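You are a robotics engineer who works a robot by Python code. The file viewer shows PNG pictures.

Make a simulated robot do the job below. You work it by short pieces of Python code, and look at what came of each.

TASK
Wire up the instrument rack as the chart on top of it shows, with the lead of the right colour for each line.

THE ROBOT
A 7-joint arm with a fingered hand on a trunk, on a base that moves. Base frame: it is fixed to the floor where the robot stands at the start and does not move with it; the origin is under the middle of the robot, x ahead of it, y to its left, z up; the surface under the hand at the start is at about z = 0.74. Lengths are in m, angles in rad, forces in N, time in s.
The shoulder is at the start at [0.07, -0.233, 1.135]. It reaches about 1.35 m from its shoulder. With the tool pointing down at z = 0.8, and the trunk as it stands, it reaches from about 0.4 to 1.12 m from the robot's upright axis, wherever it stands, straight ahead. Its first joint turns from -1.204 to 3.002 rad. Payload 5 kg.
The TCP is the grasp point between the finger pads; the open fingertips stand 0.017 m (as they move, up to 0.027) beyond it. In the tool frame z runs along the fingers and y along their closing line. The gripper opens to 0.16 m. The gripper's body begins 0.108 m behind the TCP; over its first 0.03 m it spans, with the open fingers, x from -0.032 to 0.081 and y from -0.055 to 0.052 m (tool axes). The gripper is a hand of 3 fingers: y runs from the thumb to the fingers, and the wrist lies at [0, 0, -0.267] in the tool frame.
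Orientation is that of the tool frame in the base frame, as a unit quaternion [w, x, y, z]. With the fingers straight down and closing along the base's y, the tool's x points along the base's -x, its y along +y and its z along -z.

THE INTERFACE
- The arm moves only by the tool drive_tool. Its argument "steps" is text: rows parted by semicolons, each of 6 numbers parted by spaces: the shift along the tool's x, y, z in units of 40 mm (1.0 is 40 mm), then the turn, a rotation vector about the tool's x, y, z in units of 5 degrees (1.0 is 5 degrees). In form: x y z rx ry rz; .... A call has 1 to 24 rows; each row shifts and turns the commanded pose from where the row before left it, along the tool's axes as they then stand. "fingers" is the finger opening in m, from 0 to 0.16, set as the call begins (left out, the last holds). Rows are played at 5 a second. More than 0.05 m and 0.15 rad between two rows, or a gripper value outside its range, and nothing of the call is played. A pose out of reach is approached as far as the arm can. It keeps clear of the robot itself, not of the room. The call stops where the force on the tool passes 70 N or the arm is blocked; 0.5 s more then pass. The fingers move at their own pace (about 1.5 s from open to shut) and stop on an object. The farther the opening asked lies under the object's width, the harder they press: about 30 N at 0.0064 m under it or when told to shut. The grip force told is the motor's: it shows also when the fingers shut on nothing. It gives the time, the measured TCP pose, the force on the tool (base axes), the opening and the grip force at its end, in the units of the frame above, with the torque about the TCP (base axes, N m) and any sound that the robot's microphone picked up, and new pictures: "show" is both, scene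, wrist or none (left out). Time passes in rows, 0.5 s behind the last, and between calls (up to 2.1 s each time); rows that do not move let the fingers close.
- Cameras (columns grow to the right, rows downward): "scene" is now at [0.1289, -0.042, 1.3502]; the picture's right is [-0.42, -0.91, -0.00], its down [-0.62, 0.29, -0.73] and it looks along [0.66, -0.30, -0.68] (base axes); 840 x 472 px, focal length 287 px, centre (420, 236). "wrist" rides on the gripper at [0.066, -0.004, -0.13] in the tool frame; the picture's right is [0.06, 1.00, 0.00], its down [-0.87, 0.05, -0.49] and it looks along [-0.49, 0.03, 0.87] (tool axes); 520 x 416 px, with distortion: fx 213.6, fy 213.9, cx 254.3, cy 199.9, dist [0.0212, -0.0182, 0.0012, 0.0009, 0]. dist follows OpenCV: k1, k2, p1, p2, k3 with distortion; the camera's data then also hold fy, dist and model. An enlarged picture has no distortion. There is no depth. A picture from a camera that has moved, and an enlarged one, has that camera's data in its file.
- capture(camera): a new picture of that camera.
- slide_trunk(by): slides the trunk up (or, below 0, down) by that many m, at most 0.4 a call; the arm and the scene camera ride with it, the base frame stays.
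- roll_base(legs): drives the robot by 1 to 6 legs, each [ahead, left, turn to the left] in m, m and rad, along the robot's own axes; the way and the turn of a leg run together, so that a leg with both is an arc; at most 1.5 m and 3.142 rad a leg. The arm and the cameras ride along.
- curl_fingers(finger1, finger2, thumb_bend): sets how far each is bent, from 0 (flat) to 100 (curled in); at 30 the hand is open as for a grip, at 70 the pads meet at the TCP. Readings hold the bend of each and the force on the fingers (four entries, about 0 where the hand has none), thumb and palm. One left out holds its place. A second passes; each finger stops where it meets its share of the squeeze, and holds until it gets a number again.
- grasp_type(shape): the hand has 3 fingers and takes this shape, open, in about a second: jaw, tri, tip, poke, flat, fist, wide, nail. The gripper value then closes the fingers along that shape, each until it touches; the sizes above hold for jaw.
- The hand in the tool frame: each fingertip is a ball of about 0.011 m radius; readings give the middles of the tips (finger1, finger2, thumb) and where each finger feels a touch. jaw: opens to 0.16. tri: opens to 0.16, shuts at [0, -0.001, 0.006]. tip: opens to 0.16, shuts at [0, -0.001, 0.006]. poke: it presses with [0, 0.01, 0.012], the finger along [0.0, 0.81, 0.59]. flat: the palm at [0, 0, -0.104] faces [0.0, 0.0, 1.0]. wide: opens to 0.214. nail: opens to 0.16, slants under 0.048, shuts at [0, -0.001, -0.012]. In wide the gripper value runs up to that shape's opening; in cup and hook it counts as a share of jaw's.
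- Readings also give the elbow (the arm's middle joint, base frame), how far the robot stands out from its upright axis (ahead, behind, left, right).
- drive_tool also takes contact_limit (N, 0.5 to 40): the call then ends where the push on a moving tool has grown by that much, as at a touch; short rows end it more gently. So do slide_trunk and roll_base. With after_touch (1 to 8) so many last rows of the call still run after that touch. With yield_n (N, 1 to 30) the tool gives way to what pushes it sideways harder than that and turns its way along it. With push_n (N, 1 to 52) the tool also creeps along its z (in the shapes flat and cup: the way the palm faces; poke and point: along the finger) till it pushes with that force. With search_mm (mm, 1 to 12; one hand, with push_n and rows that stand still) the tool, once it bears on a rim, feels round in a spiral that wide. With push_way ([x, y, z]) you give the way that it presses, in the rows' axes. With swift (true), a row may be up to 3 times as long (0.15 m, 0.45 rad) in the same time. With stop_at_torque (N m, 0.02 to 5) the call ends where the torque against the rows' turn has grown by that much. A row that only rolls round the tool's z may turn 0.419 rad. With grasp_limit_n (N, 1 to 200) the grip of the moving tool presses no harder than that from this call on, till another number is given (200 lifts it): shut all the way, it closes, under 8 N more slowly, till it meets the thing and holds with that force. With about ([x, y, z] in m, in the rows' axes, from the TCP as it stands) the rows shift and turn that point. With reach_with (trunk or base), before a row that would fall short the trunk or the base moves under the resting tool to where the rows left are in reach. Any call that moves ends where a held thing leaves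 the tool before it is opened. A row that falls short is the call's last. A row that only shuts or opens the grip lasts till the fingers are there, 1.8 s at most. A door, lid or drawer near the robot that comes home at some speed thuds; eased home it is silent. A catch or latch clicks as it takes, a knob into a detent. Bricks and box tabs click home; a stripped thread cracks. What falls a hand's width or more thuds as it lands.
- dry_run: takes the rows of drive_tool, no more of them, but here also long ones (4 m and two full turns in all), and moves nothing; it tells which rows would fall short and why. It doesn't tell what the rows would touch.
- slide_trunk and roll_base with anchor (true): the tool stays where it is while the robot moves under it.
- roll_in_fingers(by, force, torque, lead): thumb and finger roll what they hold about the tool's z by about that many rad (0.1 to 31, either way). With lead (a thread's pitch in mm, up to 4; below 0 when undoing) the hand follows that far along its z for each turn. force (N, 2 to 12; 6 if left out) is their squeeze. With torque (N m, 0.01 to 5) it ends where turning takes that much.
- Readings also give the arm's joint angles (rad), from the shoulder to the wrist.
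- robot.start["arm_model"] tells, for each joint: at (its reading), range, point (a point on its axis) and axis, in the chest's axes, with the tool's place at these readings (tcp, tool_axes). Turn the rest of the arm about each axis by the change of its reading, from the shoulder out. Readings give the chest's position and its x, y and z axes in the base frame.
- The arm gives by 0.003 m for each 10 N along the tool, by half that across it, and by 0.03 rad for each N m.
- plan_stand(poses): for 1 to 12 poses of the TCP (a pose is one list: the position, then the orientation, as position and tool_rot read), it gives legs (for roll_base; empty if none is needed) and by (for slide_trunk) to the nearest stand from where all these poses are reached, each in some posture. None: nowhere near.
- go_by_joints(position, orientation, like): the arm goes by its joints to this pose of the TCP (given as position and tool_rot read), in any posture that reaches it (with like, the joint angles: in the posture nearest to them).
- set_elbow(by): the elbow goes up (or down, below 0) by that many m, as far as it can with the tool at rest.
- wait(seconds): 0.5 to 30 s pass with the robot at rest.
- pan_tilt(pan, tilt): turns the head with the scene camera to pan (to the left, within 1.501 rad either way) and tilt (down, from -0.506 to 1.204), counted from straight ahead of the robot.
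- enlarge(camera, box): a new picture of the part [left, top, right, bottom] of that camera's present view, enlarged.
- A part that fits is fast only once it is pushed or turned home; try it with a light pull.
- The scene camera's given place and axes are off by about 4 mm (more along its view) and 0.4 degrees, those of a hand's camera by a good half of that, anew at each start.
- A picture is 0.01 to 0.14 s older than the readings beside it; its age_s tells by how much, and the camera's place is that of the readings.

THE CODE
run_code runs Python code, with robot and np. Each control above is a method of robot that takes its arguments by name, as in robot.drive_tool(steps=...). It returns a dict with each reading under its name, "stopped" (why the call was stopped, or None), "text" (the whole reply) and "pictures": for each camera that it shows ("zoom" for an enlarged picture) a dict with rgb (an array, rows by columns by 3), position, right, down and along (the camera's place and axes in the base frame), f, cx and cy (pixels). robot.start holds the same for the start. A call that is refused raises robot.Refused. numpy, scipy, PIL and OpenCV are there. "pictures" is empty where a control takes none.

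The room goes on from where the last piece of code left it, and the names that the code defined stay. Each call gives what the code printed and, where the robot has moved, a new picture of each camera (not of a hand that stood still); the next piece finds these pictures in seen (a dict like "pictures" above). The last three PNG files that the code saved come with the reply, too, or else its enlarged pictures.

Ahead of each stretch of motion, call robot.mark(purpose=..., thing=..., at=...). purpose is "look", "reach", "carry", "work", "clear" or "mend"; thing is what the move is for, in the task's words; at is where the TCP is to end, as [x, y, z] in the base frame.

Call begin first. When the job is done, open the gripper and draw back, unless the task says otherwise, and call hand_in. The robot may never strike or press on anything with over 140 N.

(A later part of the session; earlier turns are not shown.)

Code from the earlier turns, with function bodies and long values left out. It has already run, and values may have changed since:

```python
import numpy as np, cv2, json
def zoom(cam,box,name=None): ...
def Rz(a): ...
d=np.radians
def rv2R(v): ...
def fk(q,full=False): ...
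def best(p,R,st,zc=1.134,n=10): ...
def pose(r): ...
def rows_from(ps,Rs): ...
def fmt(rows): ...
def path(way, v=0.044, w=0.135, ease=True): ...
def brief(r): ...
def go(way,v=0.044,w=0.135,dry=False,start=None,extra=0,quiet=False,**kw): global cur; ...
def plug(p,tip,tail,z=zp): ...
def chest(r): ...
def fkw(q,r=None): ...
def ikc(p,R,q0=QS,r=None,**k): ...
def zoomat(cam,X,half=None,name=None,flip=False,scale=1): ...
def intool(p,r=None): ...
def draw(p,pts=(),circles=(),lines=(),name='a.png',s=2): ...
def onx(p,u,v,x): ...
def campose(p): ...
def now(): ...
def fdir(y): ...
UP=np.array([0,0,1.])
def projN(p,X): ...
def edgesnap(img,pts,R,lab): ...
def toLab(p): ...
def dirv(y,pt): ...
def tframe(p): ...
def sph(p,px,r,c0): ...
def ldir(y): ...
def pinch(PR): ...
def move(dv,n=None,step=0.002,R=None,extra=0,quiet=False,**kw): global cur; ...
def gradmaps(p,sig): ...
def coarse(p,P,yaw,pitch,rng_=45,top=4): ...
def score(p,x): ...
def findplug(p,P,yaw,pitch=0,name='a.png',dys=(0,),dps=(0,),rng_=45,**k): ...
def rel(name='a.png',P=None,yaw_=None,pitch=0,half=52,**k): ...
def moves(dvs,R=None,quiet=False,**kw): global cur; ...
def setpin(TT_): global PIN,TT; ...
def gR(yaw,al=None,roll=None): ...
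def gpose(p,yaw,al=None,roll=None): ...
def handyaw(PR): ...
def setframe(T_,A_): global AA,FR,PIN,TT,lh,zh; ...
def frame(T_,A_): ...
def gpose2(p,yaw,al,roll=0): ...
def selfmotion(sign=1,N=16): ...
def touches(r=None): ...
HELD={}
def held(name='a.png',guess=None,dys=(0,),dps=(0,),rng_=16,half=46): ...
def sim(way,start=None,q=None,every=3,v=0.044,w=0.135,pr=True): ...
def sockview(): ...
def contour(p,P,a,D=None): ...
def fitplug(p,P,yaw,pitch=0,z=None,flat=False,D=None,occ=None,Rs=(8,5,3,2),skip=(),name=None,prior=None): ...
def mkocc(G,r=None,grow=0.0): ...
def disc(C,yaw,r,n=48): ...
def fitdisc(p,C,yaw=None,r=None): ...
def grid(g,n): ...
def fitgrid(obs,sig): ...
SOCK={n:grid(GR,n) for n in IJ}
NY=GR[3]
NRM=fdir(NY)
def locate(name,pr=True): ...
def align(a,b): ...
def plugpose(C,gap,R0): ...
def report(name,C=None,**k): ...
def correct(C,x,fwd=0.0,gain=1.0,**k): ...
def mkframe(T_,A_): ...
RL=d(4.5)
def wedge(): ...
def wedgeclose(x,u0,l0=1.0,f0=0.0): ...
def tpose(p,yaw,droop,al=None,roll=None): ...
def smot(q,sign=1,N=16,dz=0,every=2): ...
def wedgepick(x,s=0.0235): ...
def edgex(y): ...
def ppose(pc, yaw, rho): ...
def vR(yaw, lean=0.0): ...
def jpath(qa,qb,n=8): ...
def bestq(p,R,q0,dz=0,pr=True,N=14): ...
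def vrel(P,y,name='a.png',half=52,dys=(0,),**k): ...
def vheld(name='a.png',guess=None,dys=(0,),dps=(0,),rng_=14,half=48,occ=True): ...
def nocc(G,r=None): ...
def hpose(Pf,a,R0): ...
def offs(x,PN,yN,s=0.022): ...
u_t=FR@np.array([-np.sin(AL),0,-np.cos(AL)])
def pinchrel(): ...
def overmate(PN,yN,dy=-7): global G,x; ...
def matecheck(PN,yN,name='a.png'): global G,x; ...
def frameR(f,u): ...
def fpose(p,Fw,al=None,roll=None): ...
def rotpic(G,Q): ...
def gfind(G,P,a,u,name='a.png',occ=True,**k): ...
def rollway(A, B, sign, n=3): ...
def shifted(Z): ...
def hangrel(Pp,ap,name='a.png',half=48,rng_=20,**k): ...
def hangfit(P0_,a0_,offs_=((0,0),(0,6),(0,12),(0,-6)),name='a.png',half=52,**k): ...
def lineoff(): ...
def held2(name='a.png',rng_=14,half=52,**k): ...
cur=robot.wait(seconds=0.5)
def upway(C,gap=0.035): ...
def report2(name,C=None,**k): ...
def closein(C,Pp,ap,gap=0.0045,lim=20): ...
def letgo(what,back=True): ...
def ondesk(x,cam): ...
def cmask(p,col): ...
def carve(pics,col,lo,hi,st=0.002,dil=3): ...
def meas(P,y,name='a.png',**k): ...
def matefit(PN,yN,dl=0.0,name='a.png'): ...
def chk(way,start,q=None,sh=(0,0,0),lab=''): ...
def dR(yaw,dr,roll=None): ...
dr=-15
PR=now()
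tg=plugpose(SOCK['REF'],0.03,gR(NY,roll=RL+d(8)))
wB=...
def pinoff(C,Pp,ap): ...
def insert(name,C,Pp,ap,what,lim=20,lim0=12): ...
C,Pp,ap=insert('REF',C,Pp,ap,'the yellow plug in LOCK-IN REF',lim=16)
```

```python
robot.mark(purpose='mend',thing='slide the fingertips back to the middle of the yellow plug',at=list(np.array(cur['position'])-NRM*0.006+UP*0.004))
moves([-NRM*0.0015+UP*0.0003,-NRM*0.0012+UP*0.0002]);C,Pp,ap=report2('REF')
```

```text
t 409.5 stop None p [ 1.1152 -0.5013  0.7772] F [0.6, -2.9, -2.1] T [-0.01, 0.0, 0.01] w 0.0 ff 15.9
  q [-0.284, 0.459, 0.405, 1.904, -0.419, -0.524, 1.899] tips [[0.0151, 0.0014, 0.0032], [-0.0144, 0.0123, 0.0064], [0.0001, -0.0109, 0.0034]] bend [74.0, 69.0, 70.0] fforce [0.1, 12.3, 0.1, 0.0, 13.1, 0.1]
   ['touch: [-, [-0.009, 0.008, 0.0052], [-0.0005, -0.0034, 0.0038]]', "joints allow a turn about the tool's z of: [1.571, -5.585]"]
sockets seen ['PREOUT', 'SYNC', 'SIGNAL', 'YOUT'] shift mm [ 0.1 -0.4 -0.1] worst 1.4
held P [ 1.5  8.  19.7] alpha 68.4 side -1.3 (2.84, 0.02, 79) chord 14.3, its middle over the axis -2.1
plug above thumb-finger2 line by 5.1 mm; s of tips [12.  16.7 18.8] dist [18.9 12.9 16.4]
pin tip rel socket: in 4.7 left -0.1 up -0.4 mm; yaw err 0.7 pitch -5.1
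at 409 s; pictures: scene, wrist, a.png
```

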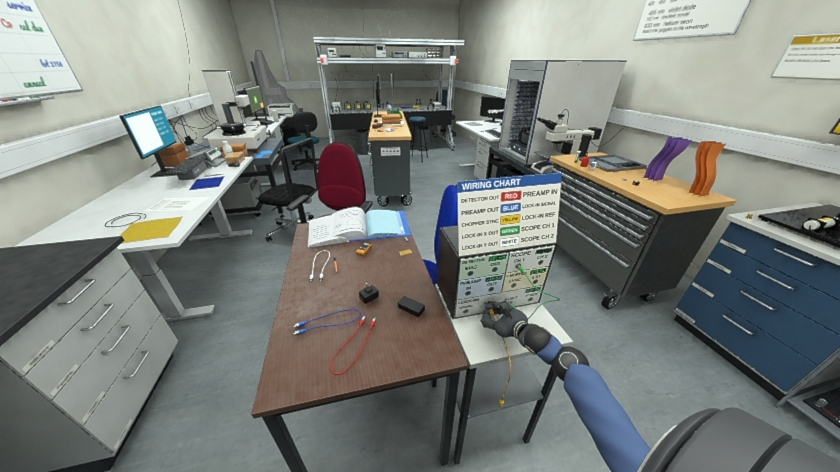

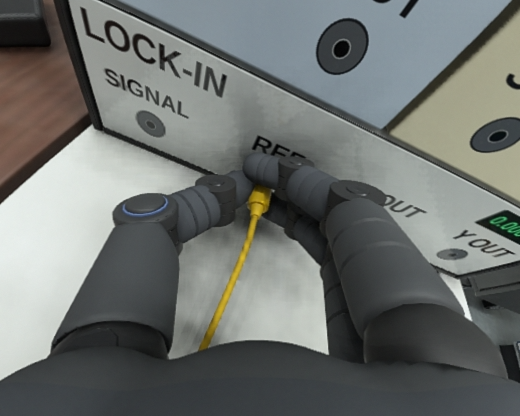

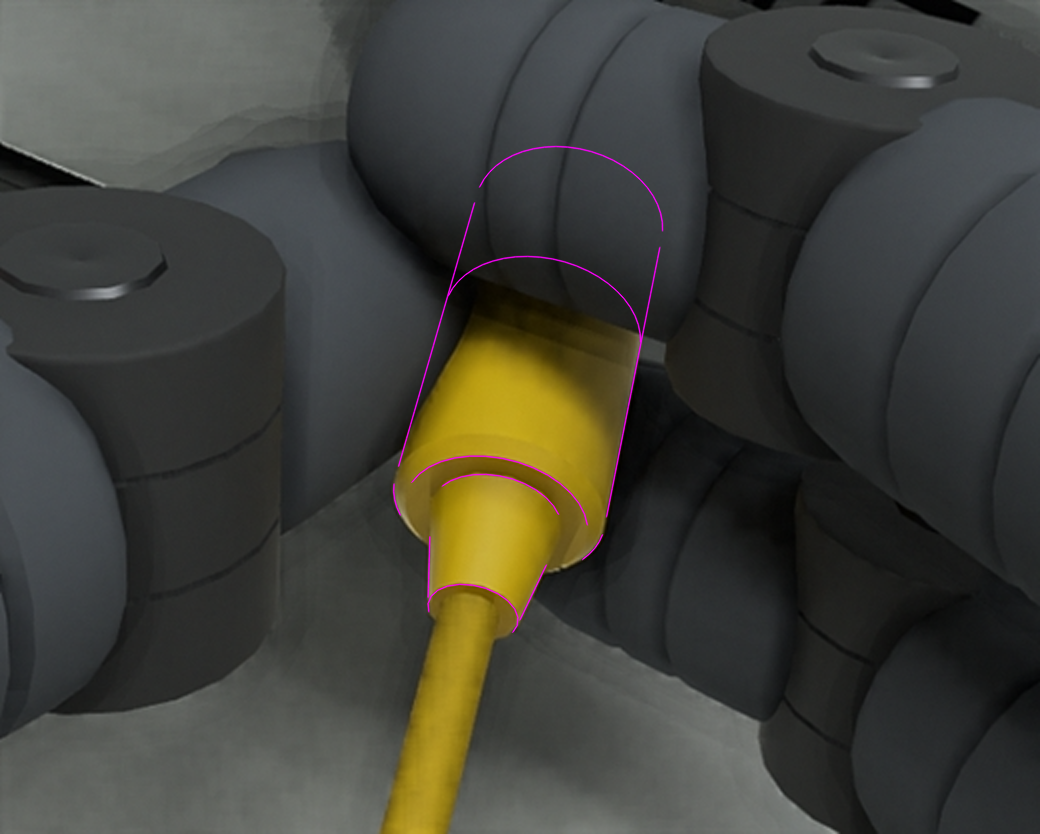

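```python
moves([0*UP,UP*0.0012,UP*0.0012-NRM*0.0015,UP*0.0011-NRM*0.0015],fingers=0,grasp_limit_n=1.5)
HELD['P']=HELD['P']+HELD['a']*0.002-u_t*0.002
C,Pp,ap=report2('REF',rng_=24)
```

```text
t 410.7 stop None p [ 1.1143 -0.5021  0.7796] F [2.4, -0.9, -5.7] T [-0.07, 0.01, -0.01] w 0.0022 ff 1.3
  q [-0.288, 0.459, 0.408, 1.911, -0.422, -0.525, 1.904] tips [[0.0152, 0.0054, 0.0034], [-0.015, 0.0142, 0.0055], [-0.0002, -0.0134, 0.0048]] bend [72.0, 68.0, 69.0] fforce [1.0, 6.0, 0.0, 0.0, 1.4, 0.0]
   ['touch: [[0.0211, 0.0016, 0.0161], [-0.009, 0.0072, 0.0064], [-0.0027, -0.003, 0.0039]]', "joints allow a turn about the tool's z of: [1.571, -5.585]"]
sockets seen ['PREOUT', 'SYNC', 'SIGNAL', 'YOUT'] shift mm [-0.9 -0.7  1.2] worst 1.2
held P [ 0.7  7.7 21.1] alpha 70.5 side -2.5 (3.31, 0.11, 94) chord 12.2, its middle over the axis -2.7
plug above thumb-finger2 line by 4.8 mm; s of tips [13.  18.1 19.3] dist [19.  14.3 18.4]
pin tip rel socket: in 4.6 left 0.0 up 0.1 mm; yaw err -0.2 pitch -7.2
at 411 s; pictures: scene, wrist, a.png
```

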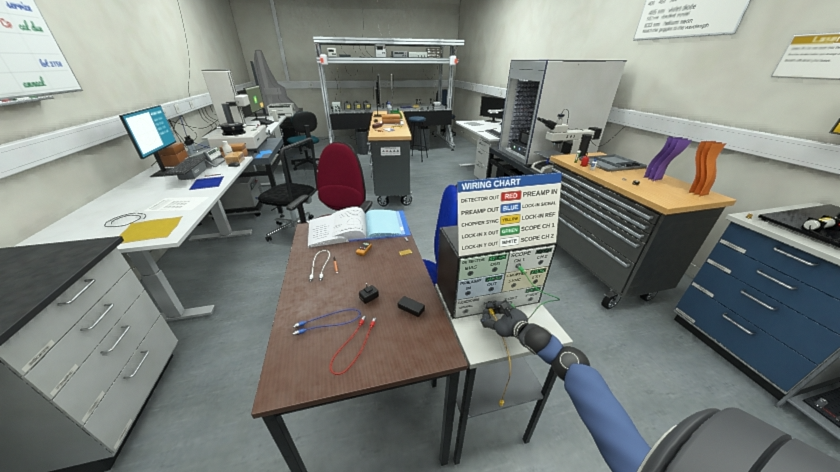

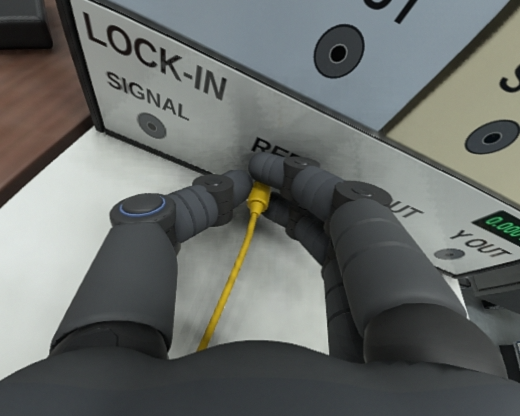

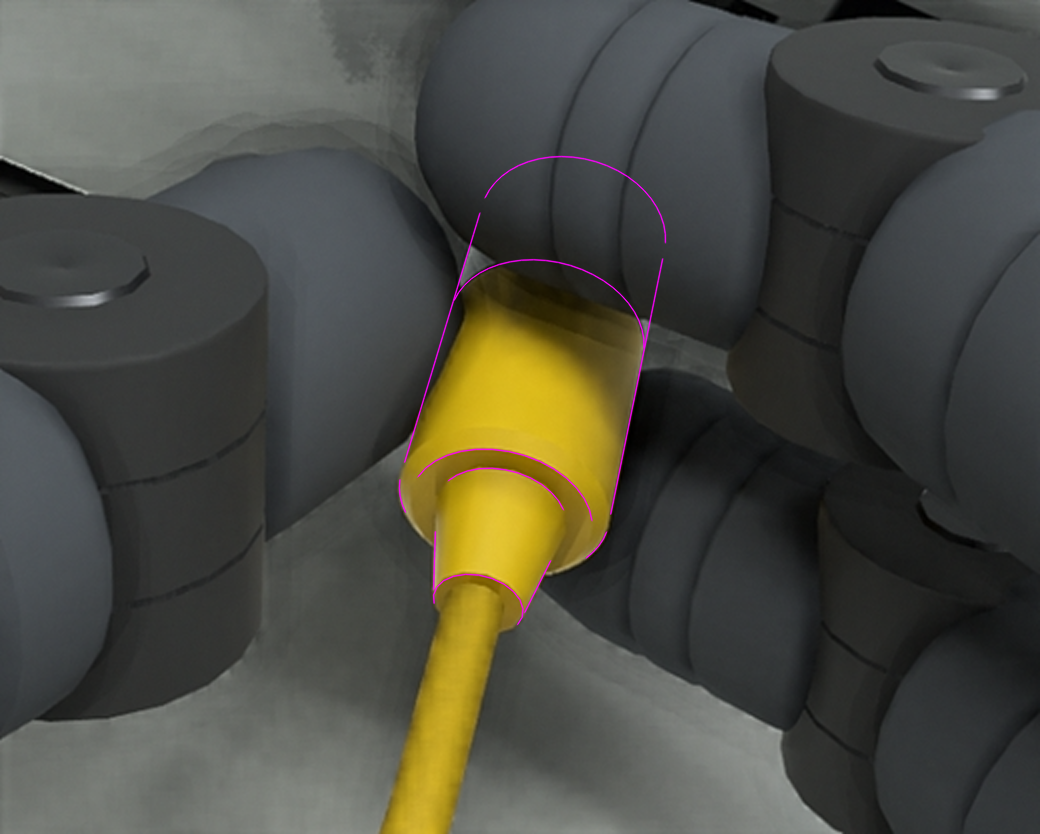

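```python
RT=-ldir(NY)
moves([RT*0.001-NRM*0.0015,RT*0.0008-NRM*0.0015,-NRM*0.001+UP*0.0003])
HELD['P']=HELD['P']+HELD['a']*0.003-u_t*0.001
C,Pp,ap=report2('REF',rng_=24)
```

```text
t 411.7 stop None p [ 1.1154 -0.5052  0.7806] F [0.6, 1.9, -2.2] T [-0.01, 0.04, -0.01] w 0.0017 ff 1.9
  q [-0.295, 0.459, 0.414, 1.916, -0.424, -0.522, 1.904] tips [[0.0147, 0.0074, 0.0062], [-0.0147, 0.0136, 0.0066], [0.0004, -0.014, 0.0049]] bend [71.0, 68.0, 69.0] fforce [0.0, 2.7, 0.1, 0.0, 1.8, 0.1]
   ['touch: [-, [-0.0087, 0.0093, 0.0065], [-0.0026, -0.0039, 0.0043]]', "joints allow a turn about the tool's z of: [1.571, -5.585]"]
sockets seen ['PREOUT', 'SYNC', 'SIGNAL', 'YOUT'] shift mm [1.1 0.9 0.5] worst 0.9
held P [ 0.7  6.9 24.6] alpha 70.2 side -2.4 (3.54, 0.04, 100) chord 14.7, its middle over the axis -0.6
plug above thumb-finger2 line by 3.3 mm; s of tips [13.1 20.2 22.3] dist [19.1 14.  18.1]
pin tip rel socket: in 4.3 left -0.0 up -0.2 mm; yaw err 0.0 pitch -7.0
at 412 s; pictures: scene, wrist, a.png
```

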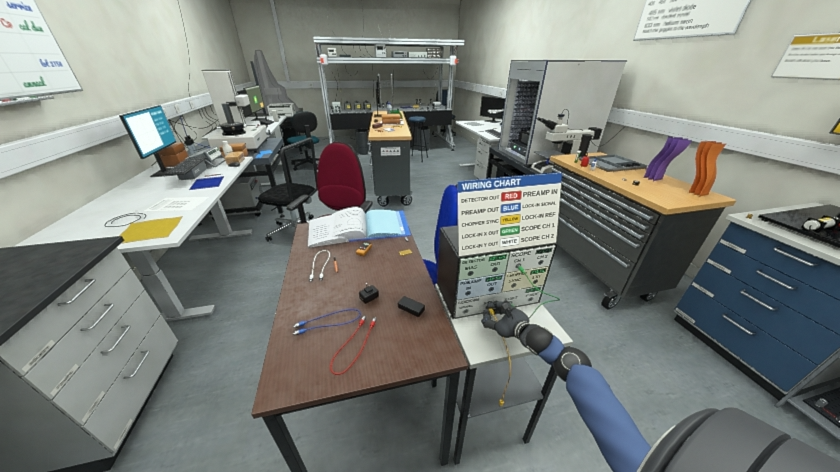

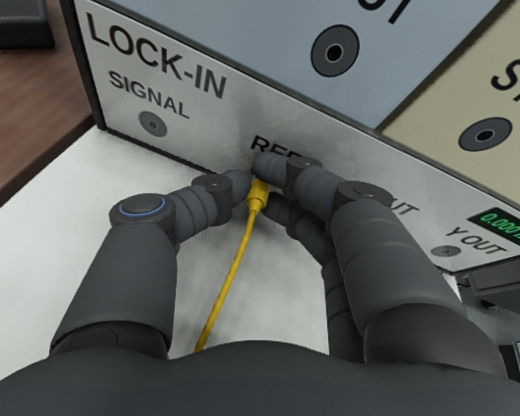

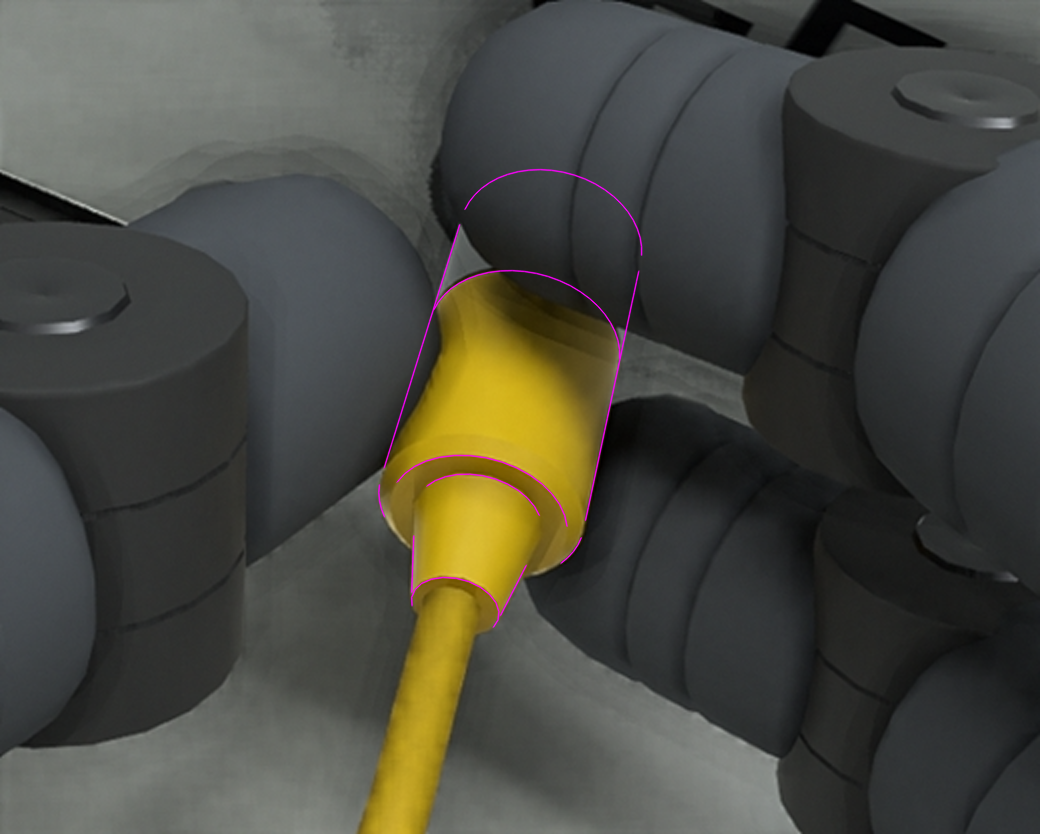

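```python
moves([RT*0.0005+UP*0.0012-NRM*0.0005,RT*0.0005+UP*0.0012-NRM*0.0006,UP*0.0012-NRM*0.0005])
HELD['P']=HELD['P']+HELD['a']*0.0015-u_t*0.003
C,Pp,ap=report2('REF',rng_=24)
```

```text
t 412.6 stop None p [ 1.1151 -0.5069  0.7829] F [0.3, 1.6, -4.0] T [0.01, 0.03, 0.0] w 0.002 ff 1.7
  q [-0.297, 0.461, 0.417, 1.92, -0.429, -0.525, 1.909] tips [[0.0147, 0.0074, 0.0062], [-0.0147, 0.0136, 0.0066], [-0.0003, -0.0154, 0.0054]] bend [71.0, 68.0, 69.0] fforce [0.0, 3.0, 0.1, 0.0, 2.5, 0.0]
   ['touch: [-, [-0.0105, 0.0084, 0.0058], [-0.0031, -0.0049, 0.0045]]', "joints allow a turn about the tool's z of: [1.571, -5.585]"]
sockets seen ['PREOUT', 'SYNC', 'SIGNAL', 'YOUT'] shift mm [ 0.3 -0.1  0.8] worst 1.5
held P [-0.4  5.9 26.4] alpha 70.6 side -2.3 (3.46, 0.08, 104) chord 15.3, its middle over the axis -0.1
plug above thumb-finger2 line by 2.1 mm; s of tips [14.5 21.5 23.4] dist [20.7 14.  18.7]
pin tip rel socket: in 4.4 left -0.0 up -0.3 mm; yaw err 0.3 pitch -7.4
at 413 s; pictures: scene, wrist, a.png
```

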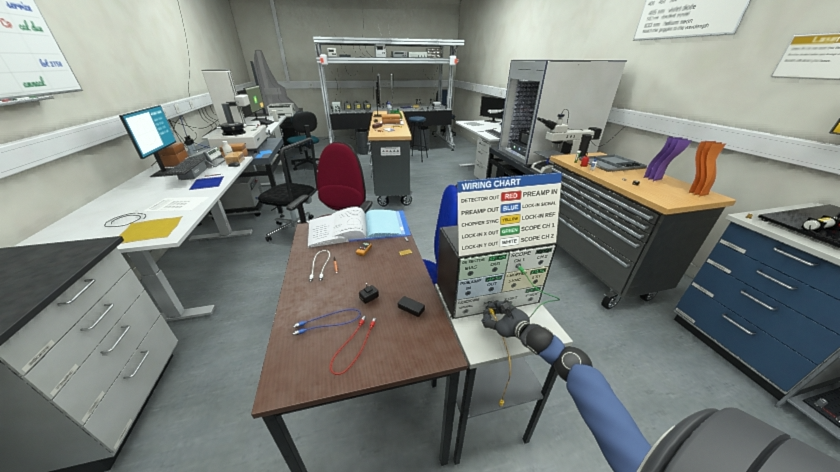

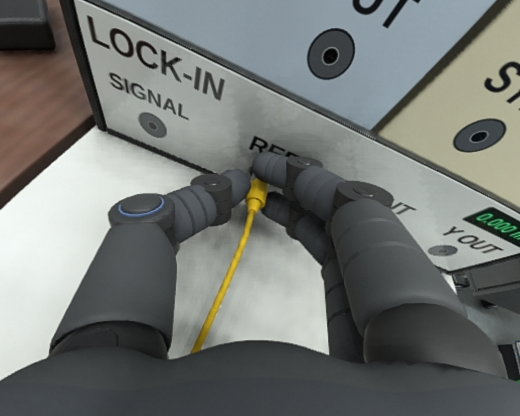

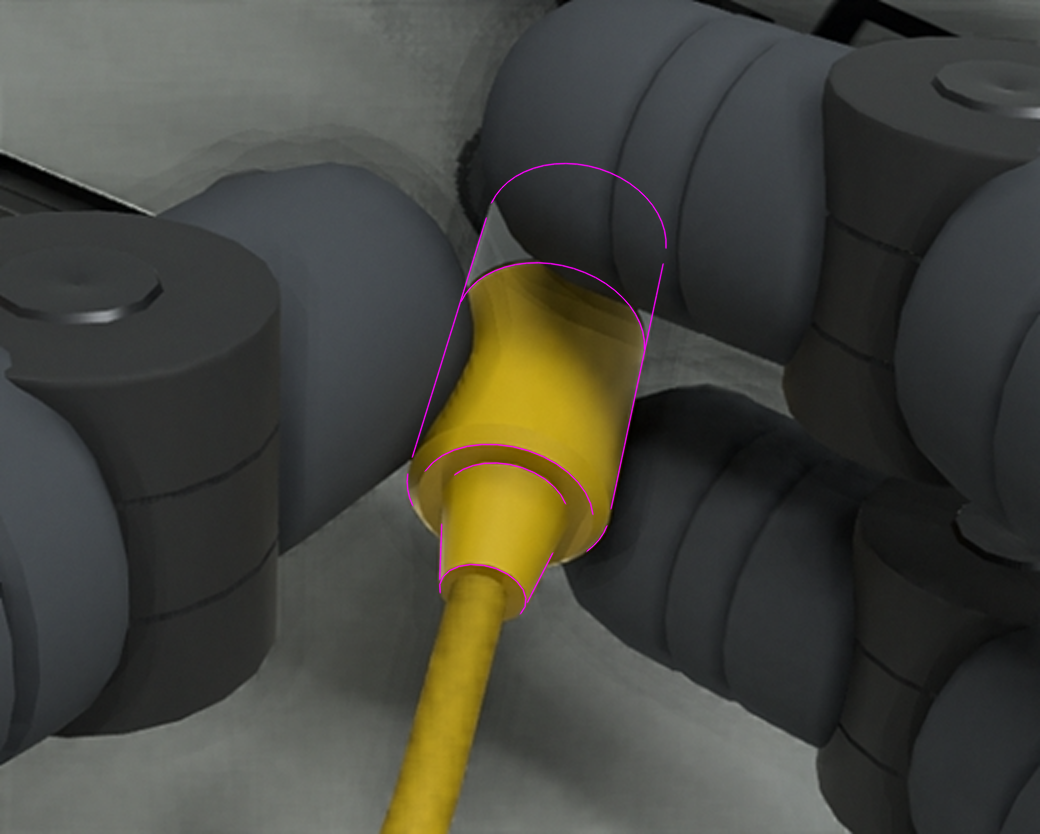

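```python
moves([RT*0.0003+UP*0.0013-NRM*0.0003,RT*0.0002+UP*0.0012-NRM*0.0003])
HELD['P']=HELD['P']+HELD['a']*0.001-u_t*0.002
C,Pp,ap=report2('REF',rng_=24)
```

```text
t 413.4 stop None p [ 1.116  -0.5074  0.7865] F [-0.7, -1.1, -1.0] T [0.02, 0.0, 0.02] w 0.0022 ff 1.2
  q [-0.298, 0.463, 0.421, 1.927, -0.435, -0.529, 1.916] tips [[0.0147, 0.0074, 0.0062], [-0.0147, 0.0147, 0.0069], [-0.0003, -0.0154, 0.0054]] bend [71.0, 68.0, 69.0] fforce [0.1, 2.0, 0.1, 0.1, 2.1, 0.0]
   ['touch: [-, [-0.0131, 0.0064, 0.0081], [-0.0058, -0.0074, 0.0062]]', "joints allow a turn about the tool's z of: [1.571, -5.585]"]
sockets seen ['PREOUT', 'SYNC', 'SIGNAL', 'YOUT'] shift mm [ 2.  -0.1  1.4] worst 1.4
held P [-3.4  4.6 29.6] alpha 69.3 side -2.1 (3.51, 0.02, 115) chord 15.7, its middle over the axis 0.7
plug above thumb-finger2 line by -2.8 mm; s of tips [15.9 22.9 25.3] dist [25.2 14.8 19. ]
pin tip rel socket: in 4.5 left -0.0 up -0.4 mm; yaw err 0.1 pitch -6.1
at 413 s; pictures: scene, wrist, a.png
```

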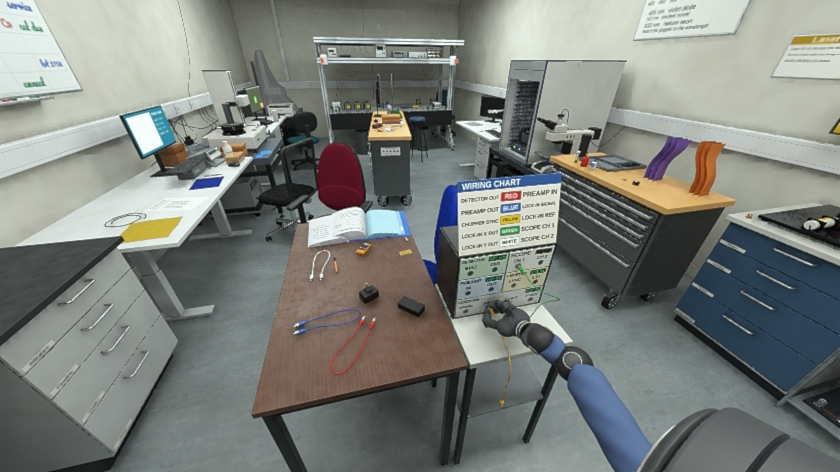

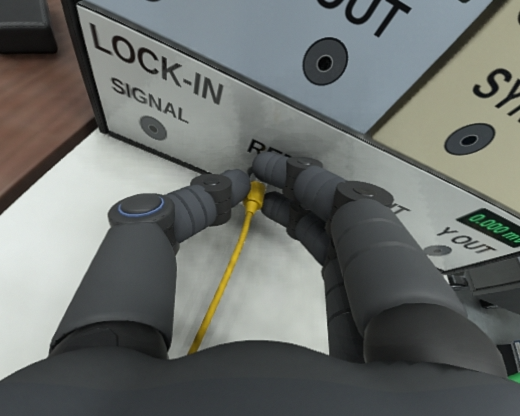

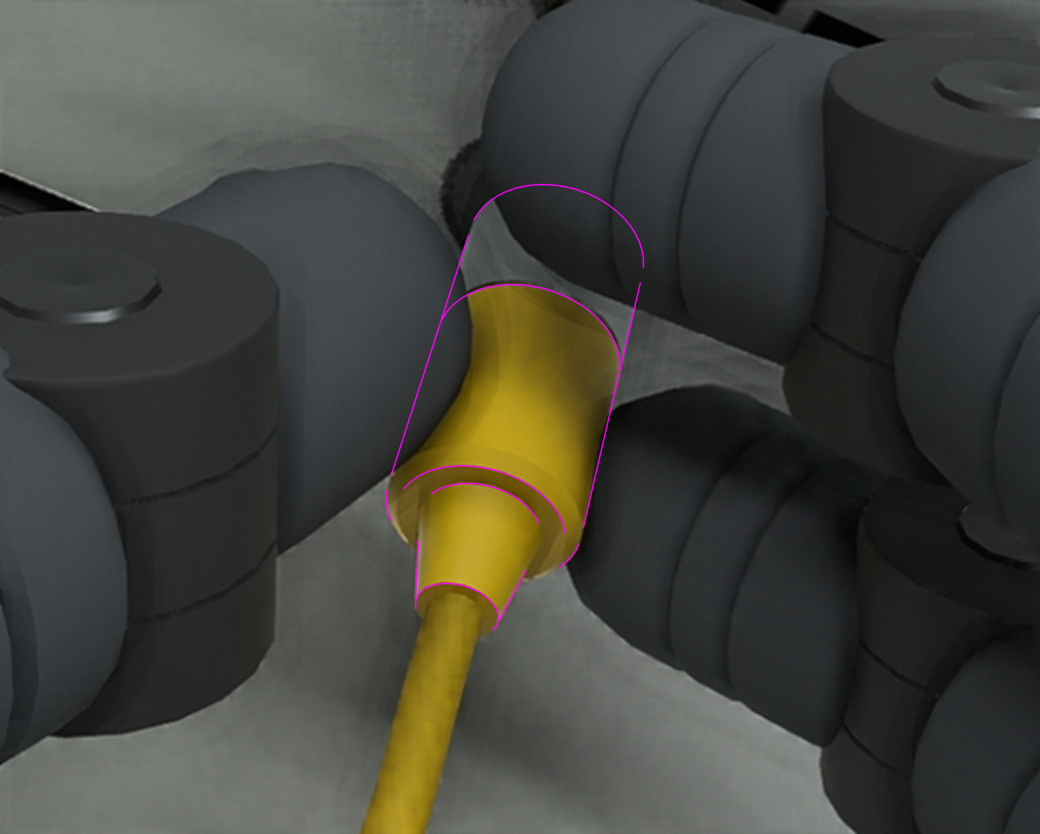

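```python
moves([-UP*0.0015,-UP*0.0015,-UP*0.0006],fingers=0,grasp_limit_n=12)
HELD['P']=HELD['P']+u_t*0.0005
C,Pp,ap=report2('REF',rng_=24)
```

```text
t 414.8 stop None p [ 1.1157 -0.508   0.7845] F [1.0, -0.6, -0.2] T [0.01, -0.02, -0.04] w 0.0029 ff 5.5
  q [-0.297, 0.461, 0.419, 1.923, -0.431, -0.527, 1.911] tips [[0.0156, 0.0045, 0.0047], [-0.0147, 0.0147, 0.0069], [-0.0004, -0.013, 0.0034]] bend [72.0, 68.0, 69.0] fforce [0.1, 5.5, 0.0, 0.0, 4.6, 0.0]
   ['touch: [-, [-0.0134, 0.0068, 0.0072], [-0.006, -0.0054, 0.0054]]', "joints allow a turn about the tool's z of: [1.571, -5.585]"]
sockets seen ['PREOUT', 'SYNC', 'SIGNAL', 'YOUT'] shift mm [-1.  -0.5  0.1] worst 1.4
held P [-2.   5.1 28.2] alpha 66.4 side 0.8 (3.2, 0.08, 90) chord 14.4, its middle over the axis 0.6
plug above thumb-finger2 line by -2.9 mm; s of tips [15.1 22.7 25. ] dist [25.2 13.9 18. ]
pin tip rel socket: in 4.2 left -0.0 up -0.2 mm; yaw err 2.2 pitch -2.6
at 415 s; pictures: scene, wrist, a.png
```

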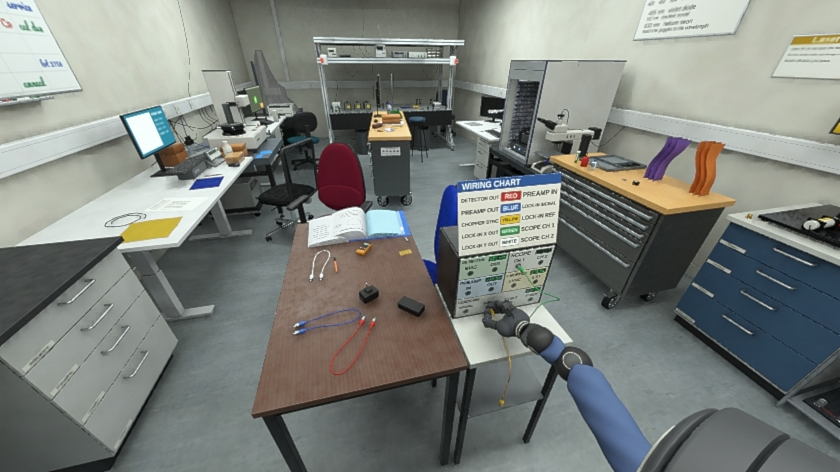

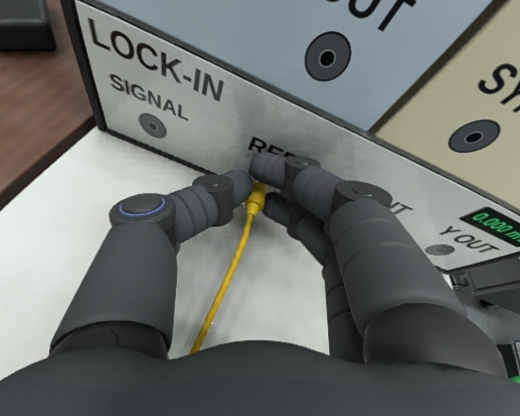

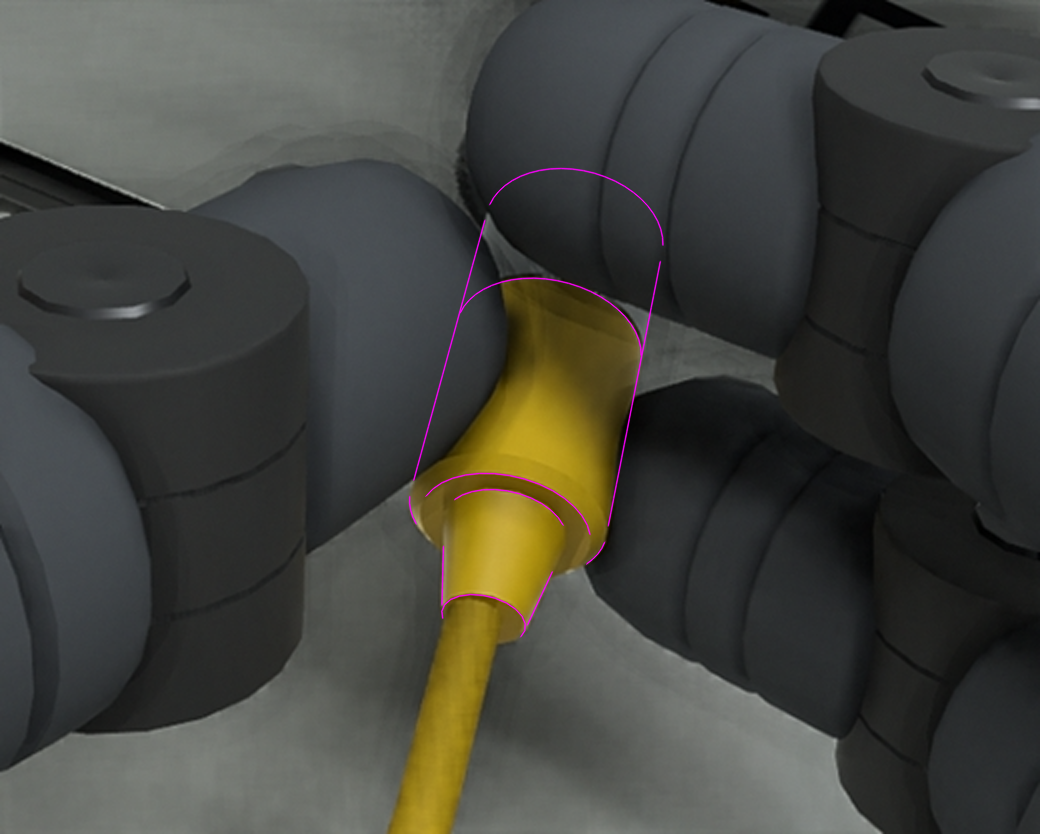

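```python
moves([-RT*0.001-UP*0.0004,-RT*0.0008-UP*0.0004,0*UP],fingers=0,grasp_limit_n=22)
C,Pp,ap=report2('REF',rng_=24)
```

```text
t 415.5 stop None p [ 1.1145 -0.5085  0.7829] F [0.9, -0.6, -0.1] T [0.0, -0.03, -0.04] w 0.0009 ff 9.8
  q [-0.297, 0.457, 0.417, 1.923, -0.426, -0.527, 1.906] tips [[0.0146, 0.0021, 0.0041], [-0.0147, 0.0147, 0.0069], [0.0, -0.0127, 0.0061]] bend [73.0, 67.0, 70.0] fforce [0.0, 9.2, 0.1, 0.0, 8.3, 0.0]
   ['touch: [-, [-0.012, 0.0086, 0.0069], [-0.0044, -0.0044, 0.005]]', "joints allow a turn about the tool's z of: [1.571, -5.585]"]
sockets seen ['PREOUT', 'SYNC', 'SIGNAL', 'YOUT'] shift mm [ 1.  -0.7  0.9] worst 2.1
held P [-2.   6.8 28.3] alpha 64.7 side -1.2 (2.65, 0.02, 72) chord 15.2, its middle over the axis 2.5
plug above thumb-finger2 line by -2.6 mm; s of tips [16.6 22.5 23.3] dist [24.7 13.2 18.3]
pin tip rel socket: in 4.2 left 0.1 up -0.6 mm; yaw err -0.1 pitch -1.4
at 416 s; pictures: scene, wrist, a.png
```

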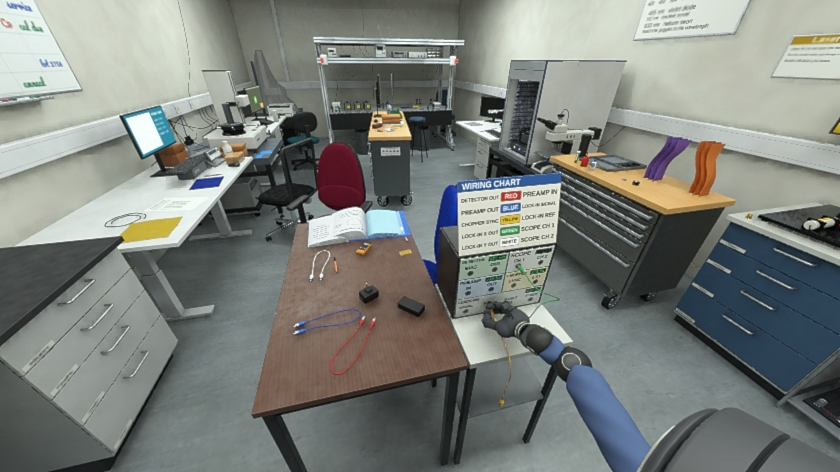

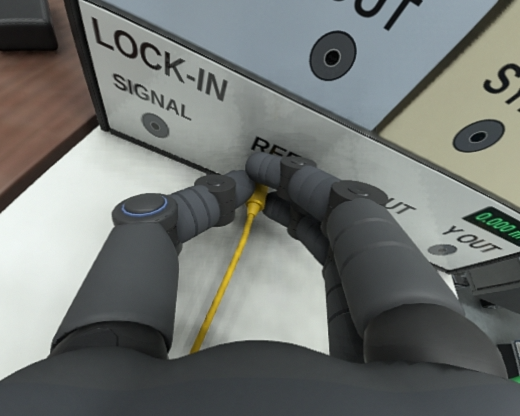

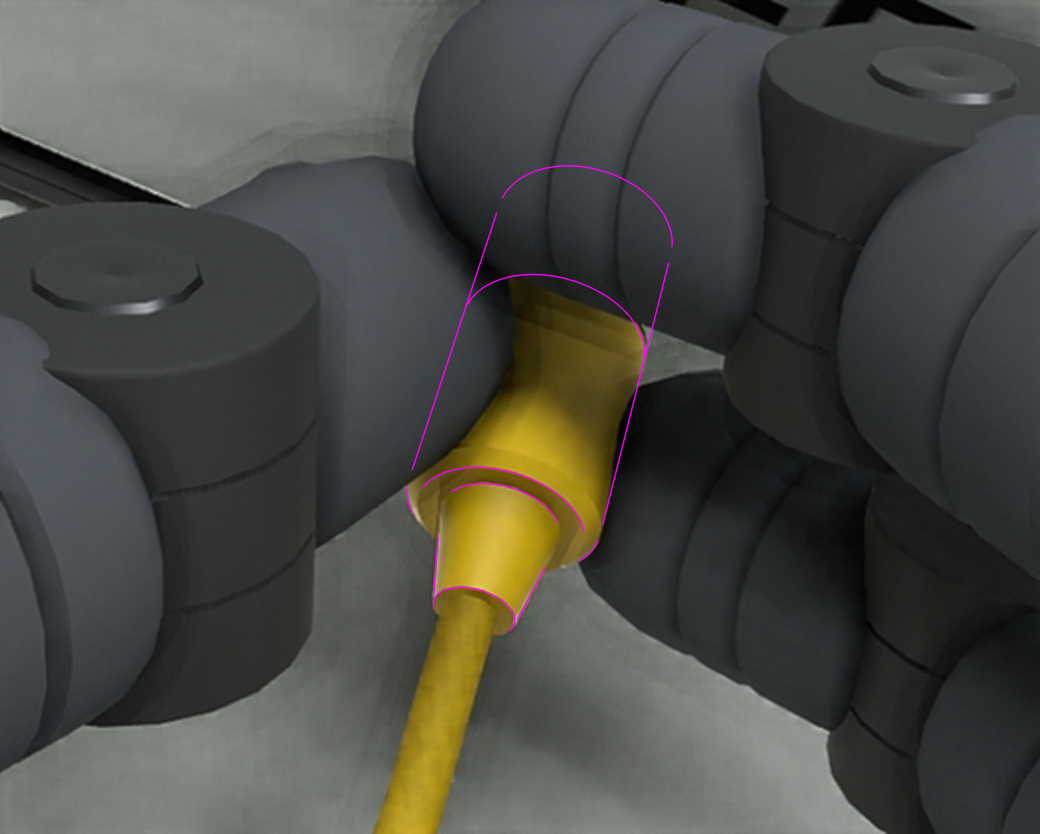

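```python
def waitgrip(F,n=4):
    for i in range(n):
        moves([0*UP]*2,quiet=True);print('grip',cur['finger_force'],cur['finger forces'],cur['contact_force'])
        if cur['finger_force']>F-1.5:break
waitgrip(22)
C,Pp,ap=report2('REF',rng_=24)
```

```text
grip 9.8 [0.0, 8.8, 0.1, 0.0, 7.8, 0.1] [1.8, -1.1, 0.2]
grip 9.5 [0.0, 8.7, 0.0, 0.0, 7.9, 0.0] [1.4, -0.6, -0.1]
grip 9.8 [0.1, 8.8, 0.0, 0.0, 7.9, 0.1] [1.1, -0.9, -0.4]
grip 9.9 [0.0, 8.8, 0.0, 0.1, 7.9, 0.0] [1.7, -0.8, 1.0]
sockets seen ['PREOUT', 'SYNC', 'SIGNAL', 'YOUT'] shift mm [ 1.1 -0.7  1. ] worst 2.1
held P [-2.1  7.1 28.6] alpha 64.6 side -1.4 (2.6, 0.04, 75) chord 13.9, its middle over the axis 2.2
plug above thumb-finger2 line by -2.7 mm; s of tips [16.  22.8 23.6] dist [25.3 13.  18.6]
pin tip rel socket: in 4.2 left -0.1 up -0.7 mm; yaw err -0.3 pitch -1.3
at 418 s; pictures: scene, wrist, a.png
```

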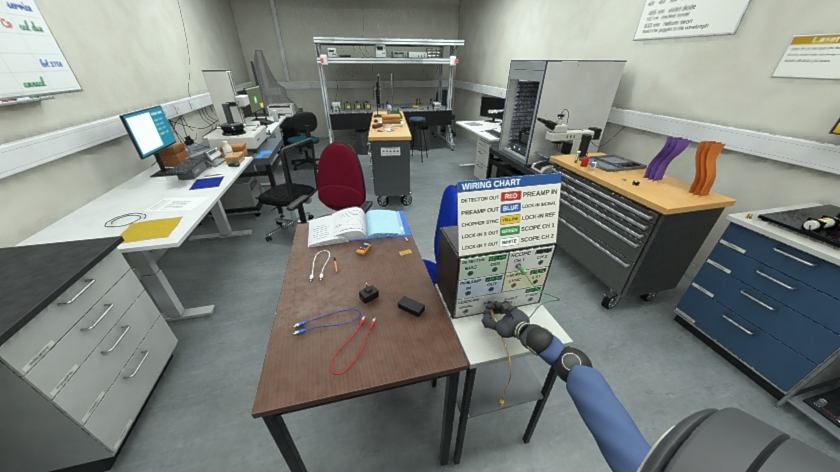

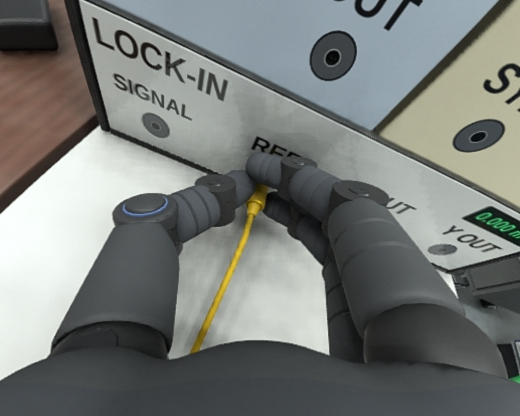

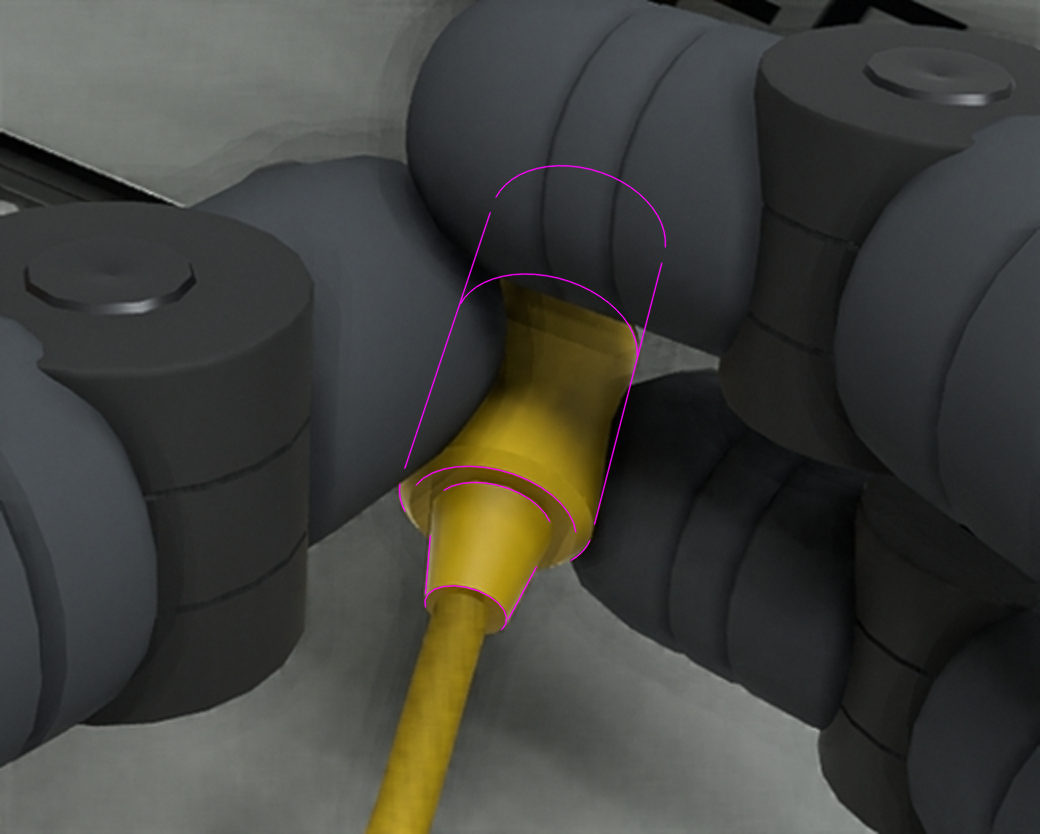

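```python
moves([0*UP]*2,fingers=0,grasp_limit_n=24)
C,Pp,ap=report2('REF',rng_=24)
```

```text
t 418.0 stop None p [ 1.1144 -0.5087  0.7829] F [1.4, -0.7, 0.5] T [0.01, -0.04, -0.04] w 0.0003 ff 10.6
  q [-0.297, 0.457, 0.417, 1.925, -0.426, -0.529, 1.906] tips [[0.0153, 0.0032, 0.0045], [-0.0147, 0.0147, 0.0069], [0.0, -0.0127, 0.0061]] bend [73.0, 67.0, 70.0] fforce [0.0, 9.0, 0.0, 0.0, 8.1, 0.0]
   ['mean force: [1.26, -0.21, 0.46]', 'touch: [-, [-0.0124, 0.0084, 0.0081], [-0.0049, -0.0047, 0.0052]]', "joints allow a turn about the tool's z of: [1.571, -5.585]"]
sockets seen ['PREOUT', 'SYNC', 'SIGNAL', 'YOUT'] shift mm [ 1.1 -0.6  1. ] worst 2.0
held P [-2.2  7.1 28.7] alpha 64.6 side -1.5 (2.6, 0.03, 75) chord 15.4, its middle over the axis 2.0
plug above thumb-finger2 line by -2.8 mm; s of tips [16.1 22.8 23.7] dist [25.4 13.  18.6]
pin tip rel socket: in 4.3 left -0.2 up -0.9 mm; yaw err -0.4 pitch -1.3
at 418 s; pictures: scene, wrist, a.png
```

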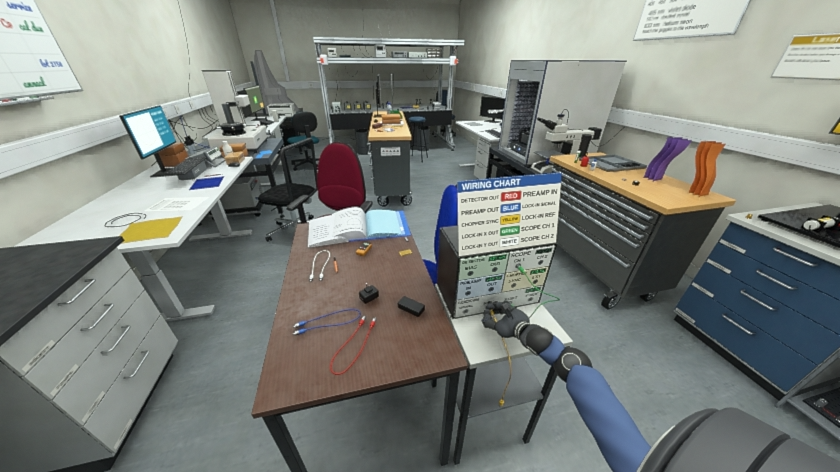

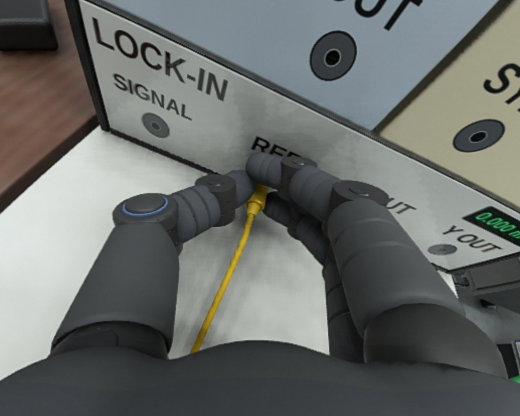

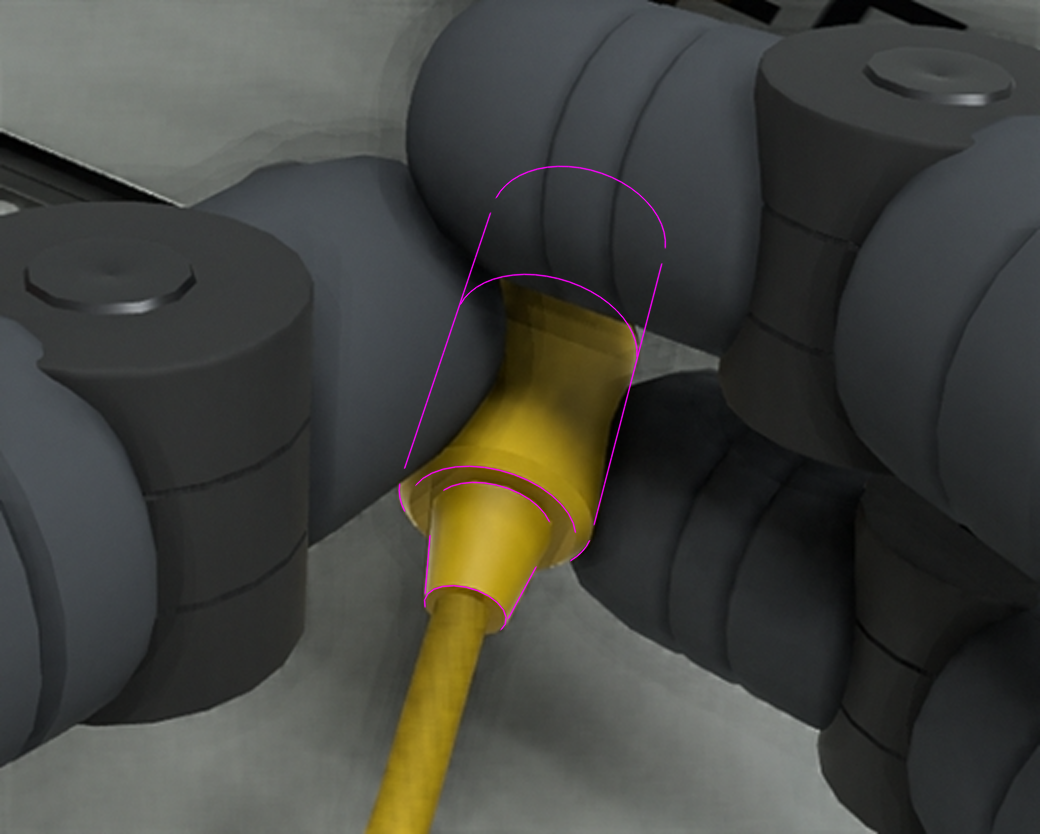

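```python
moves([0*UP]*2,fingers=0,grasp_limit_n=46)
C,Pp,ap=report2('REF',rng_=24)
```

```text
t 418.5 stop None p [ 1.1144 -0.5086  0.7829] F [0.5, -0.3, 0.6] T [-0.01, -0.04, -0.08] w 0.0006 ff 13.1
  q [-0.297, 0.457, 0.417, 1.925, -0.426, -0.527, 1.906] tips [[0.0148, 0.0025, 0.0025], [-0.0147, 0.0147, 0.0069], [0.0002, -0.0108, 0.0036]] bend [73.0, 67.0, 70.0] fforce [0.0, 11.0, 0.1, 0.1, 10.7, 0.0]
   ['mean force: [0.88, 0.04, 0.46]', 'touch: [-, [-0.0122, 0.0082, 0.0074], [-0.0038, -0.0038, 0.0056]]', "joints allow a turn about the tool's z of: [1.571, -5.585]"]
sockets seen ['PREOUT', 'SYNC', 'SIGNAL', 'YOUT'] shift mm [ 1.  -0.6  0.9] worst 2.1
held P [-2.1  6.9 28.6] alpha 64.6 side -1.1 (2.59, 0.14, 62) chord 14.8, its middle over the axis 2.7
plug above thumb-finger2 line by -3.6 mm; s of tips [18.1 22.8 25.3] dist [25.7 13.  17.5]
pin tip rel socket: in 4.3 left 0.1 up -0.8 mm; yaw err -0.0 pitch -1.3
at 419 s; pictures: scene, wrist, a.png
```

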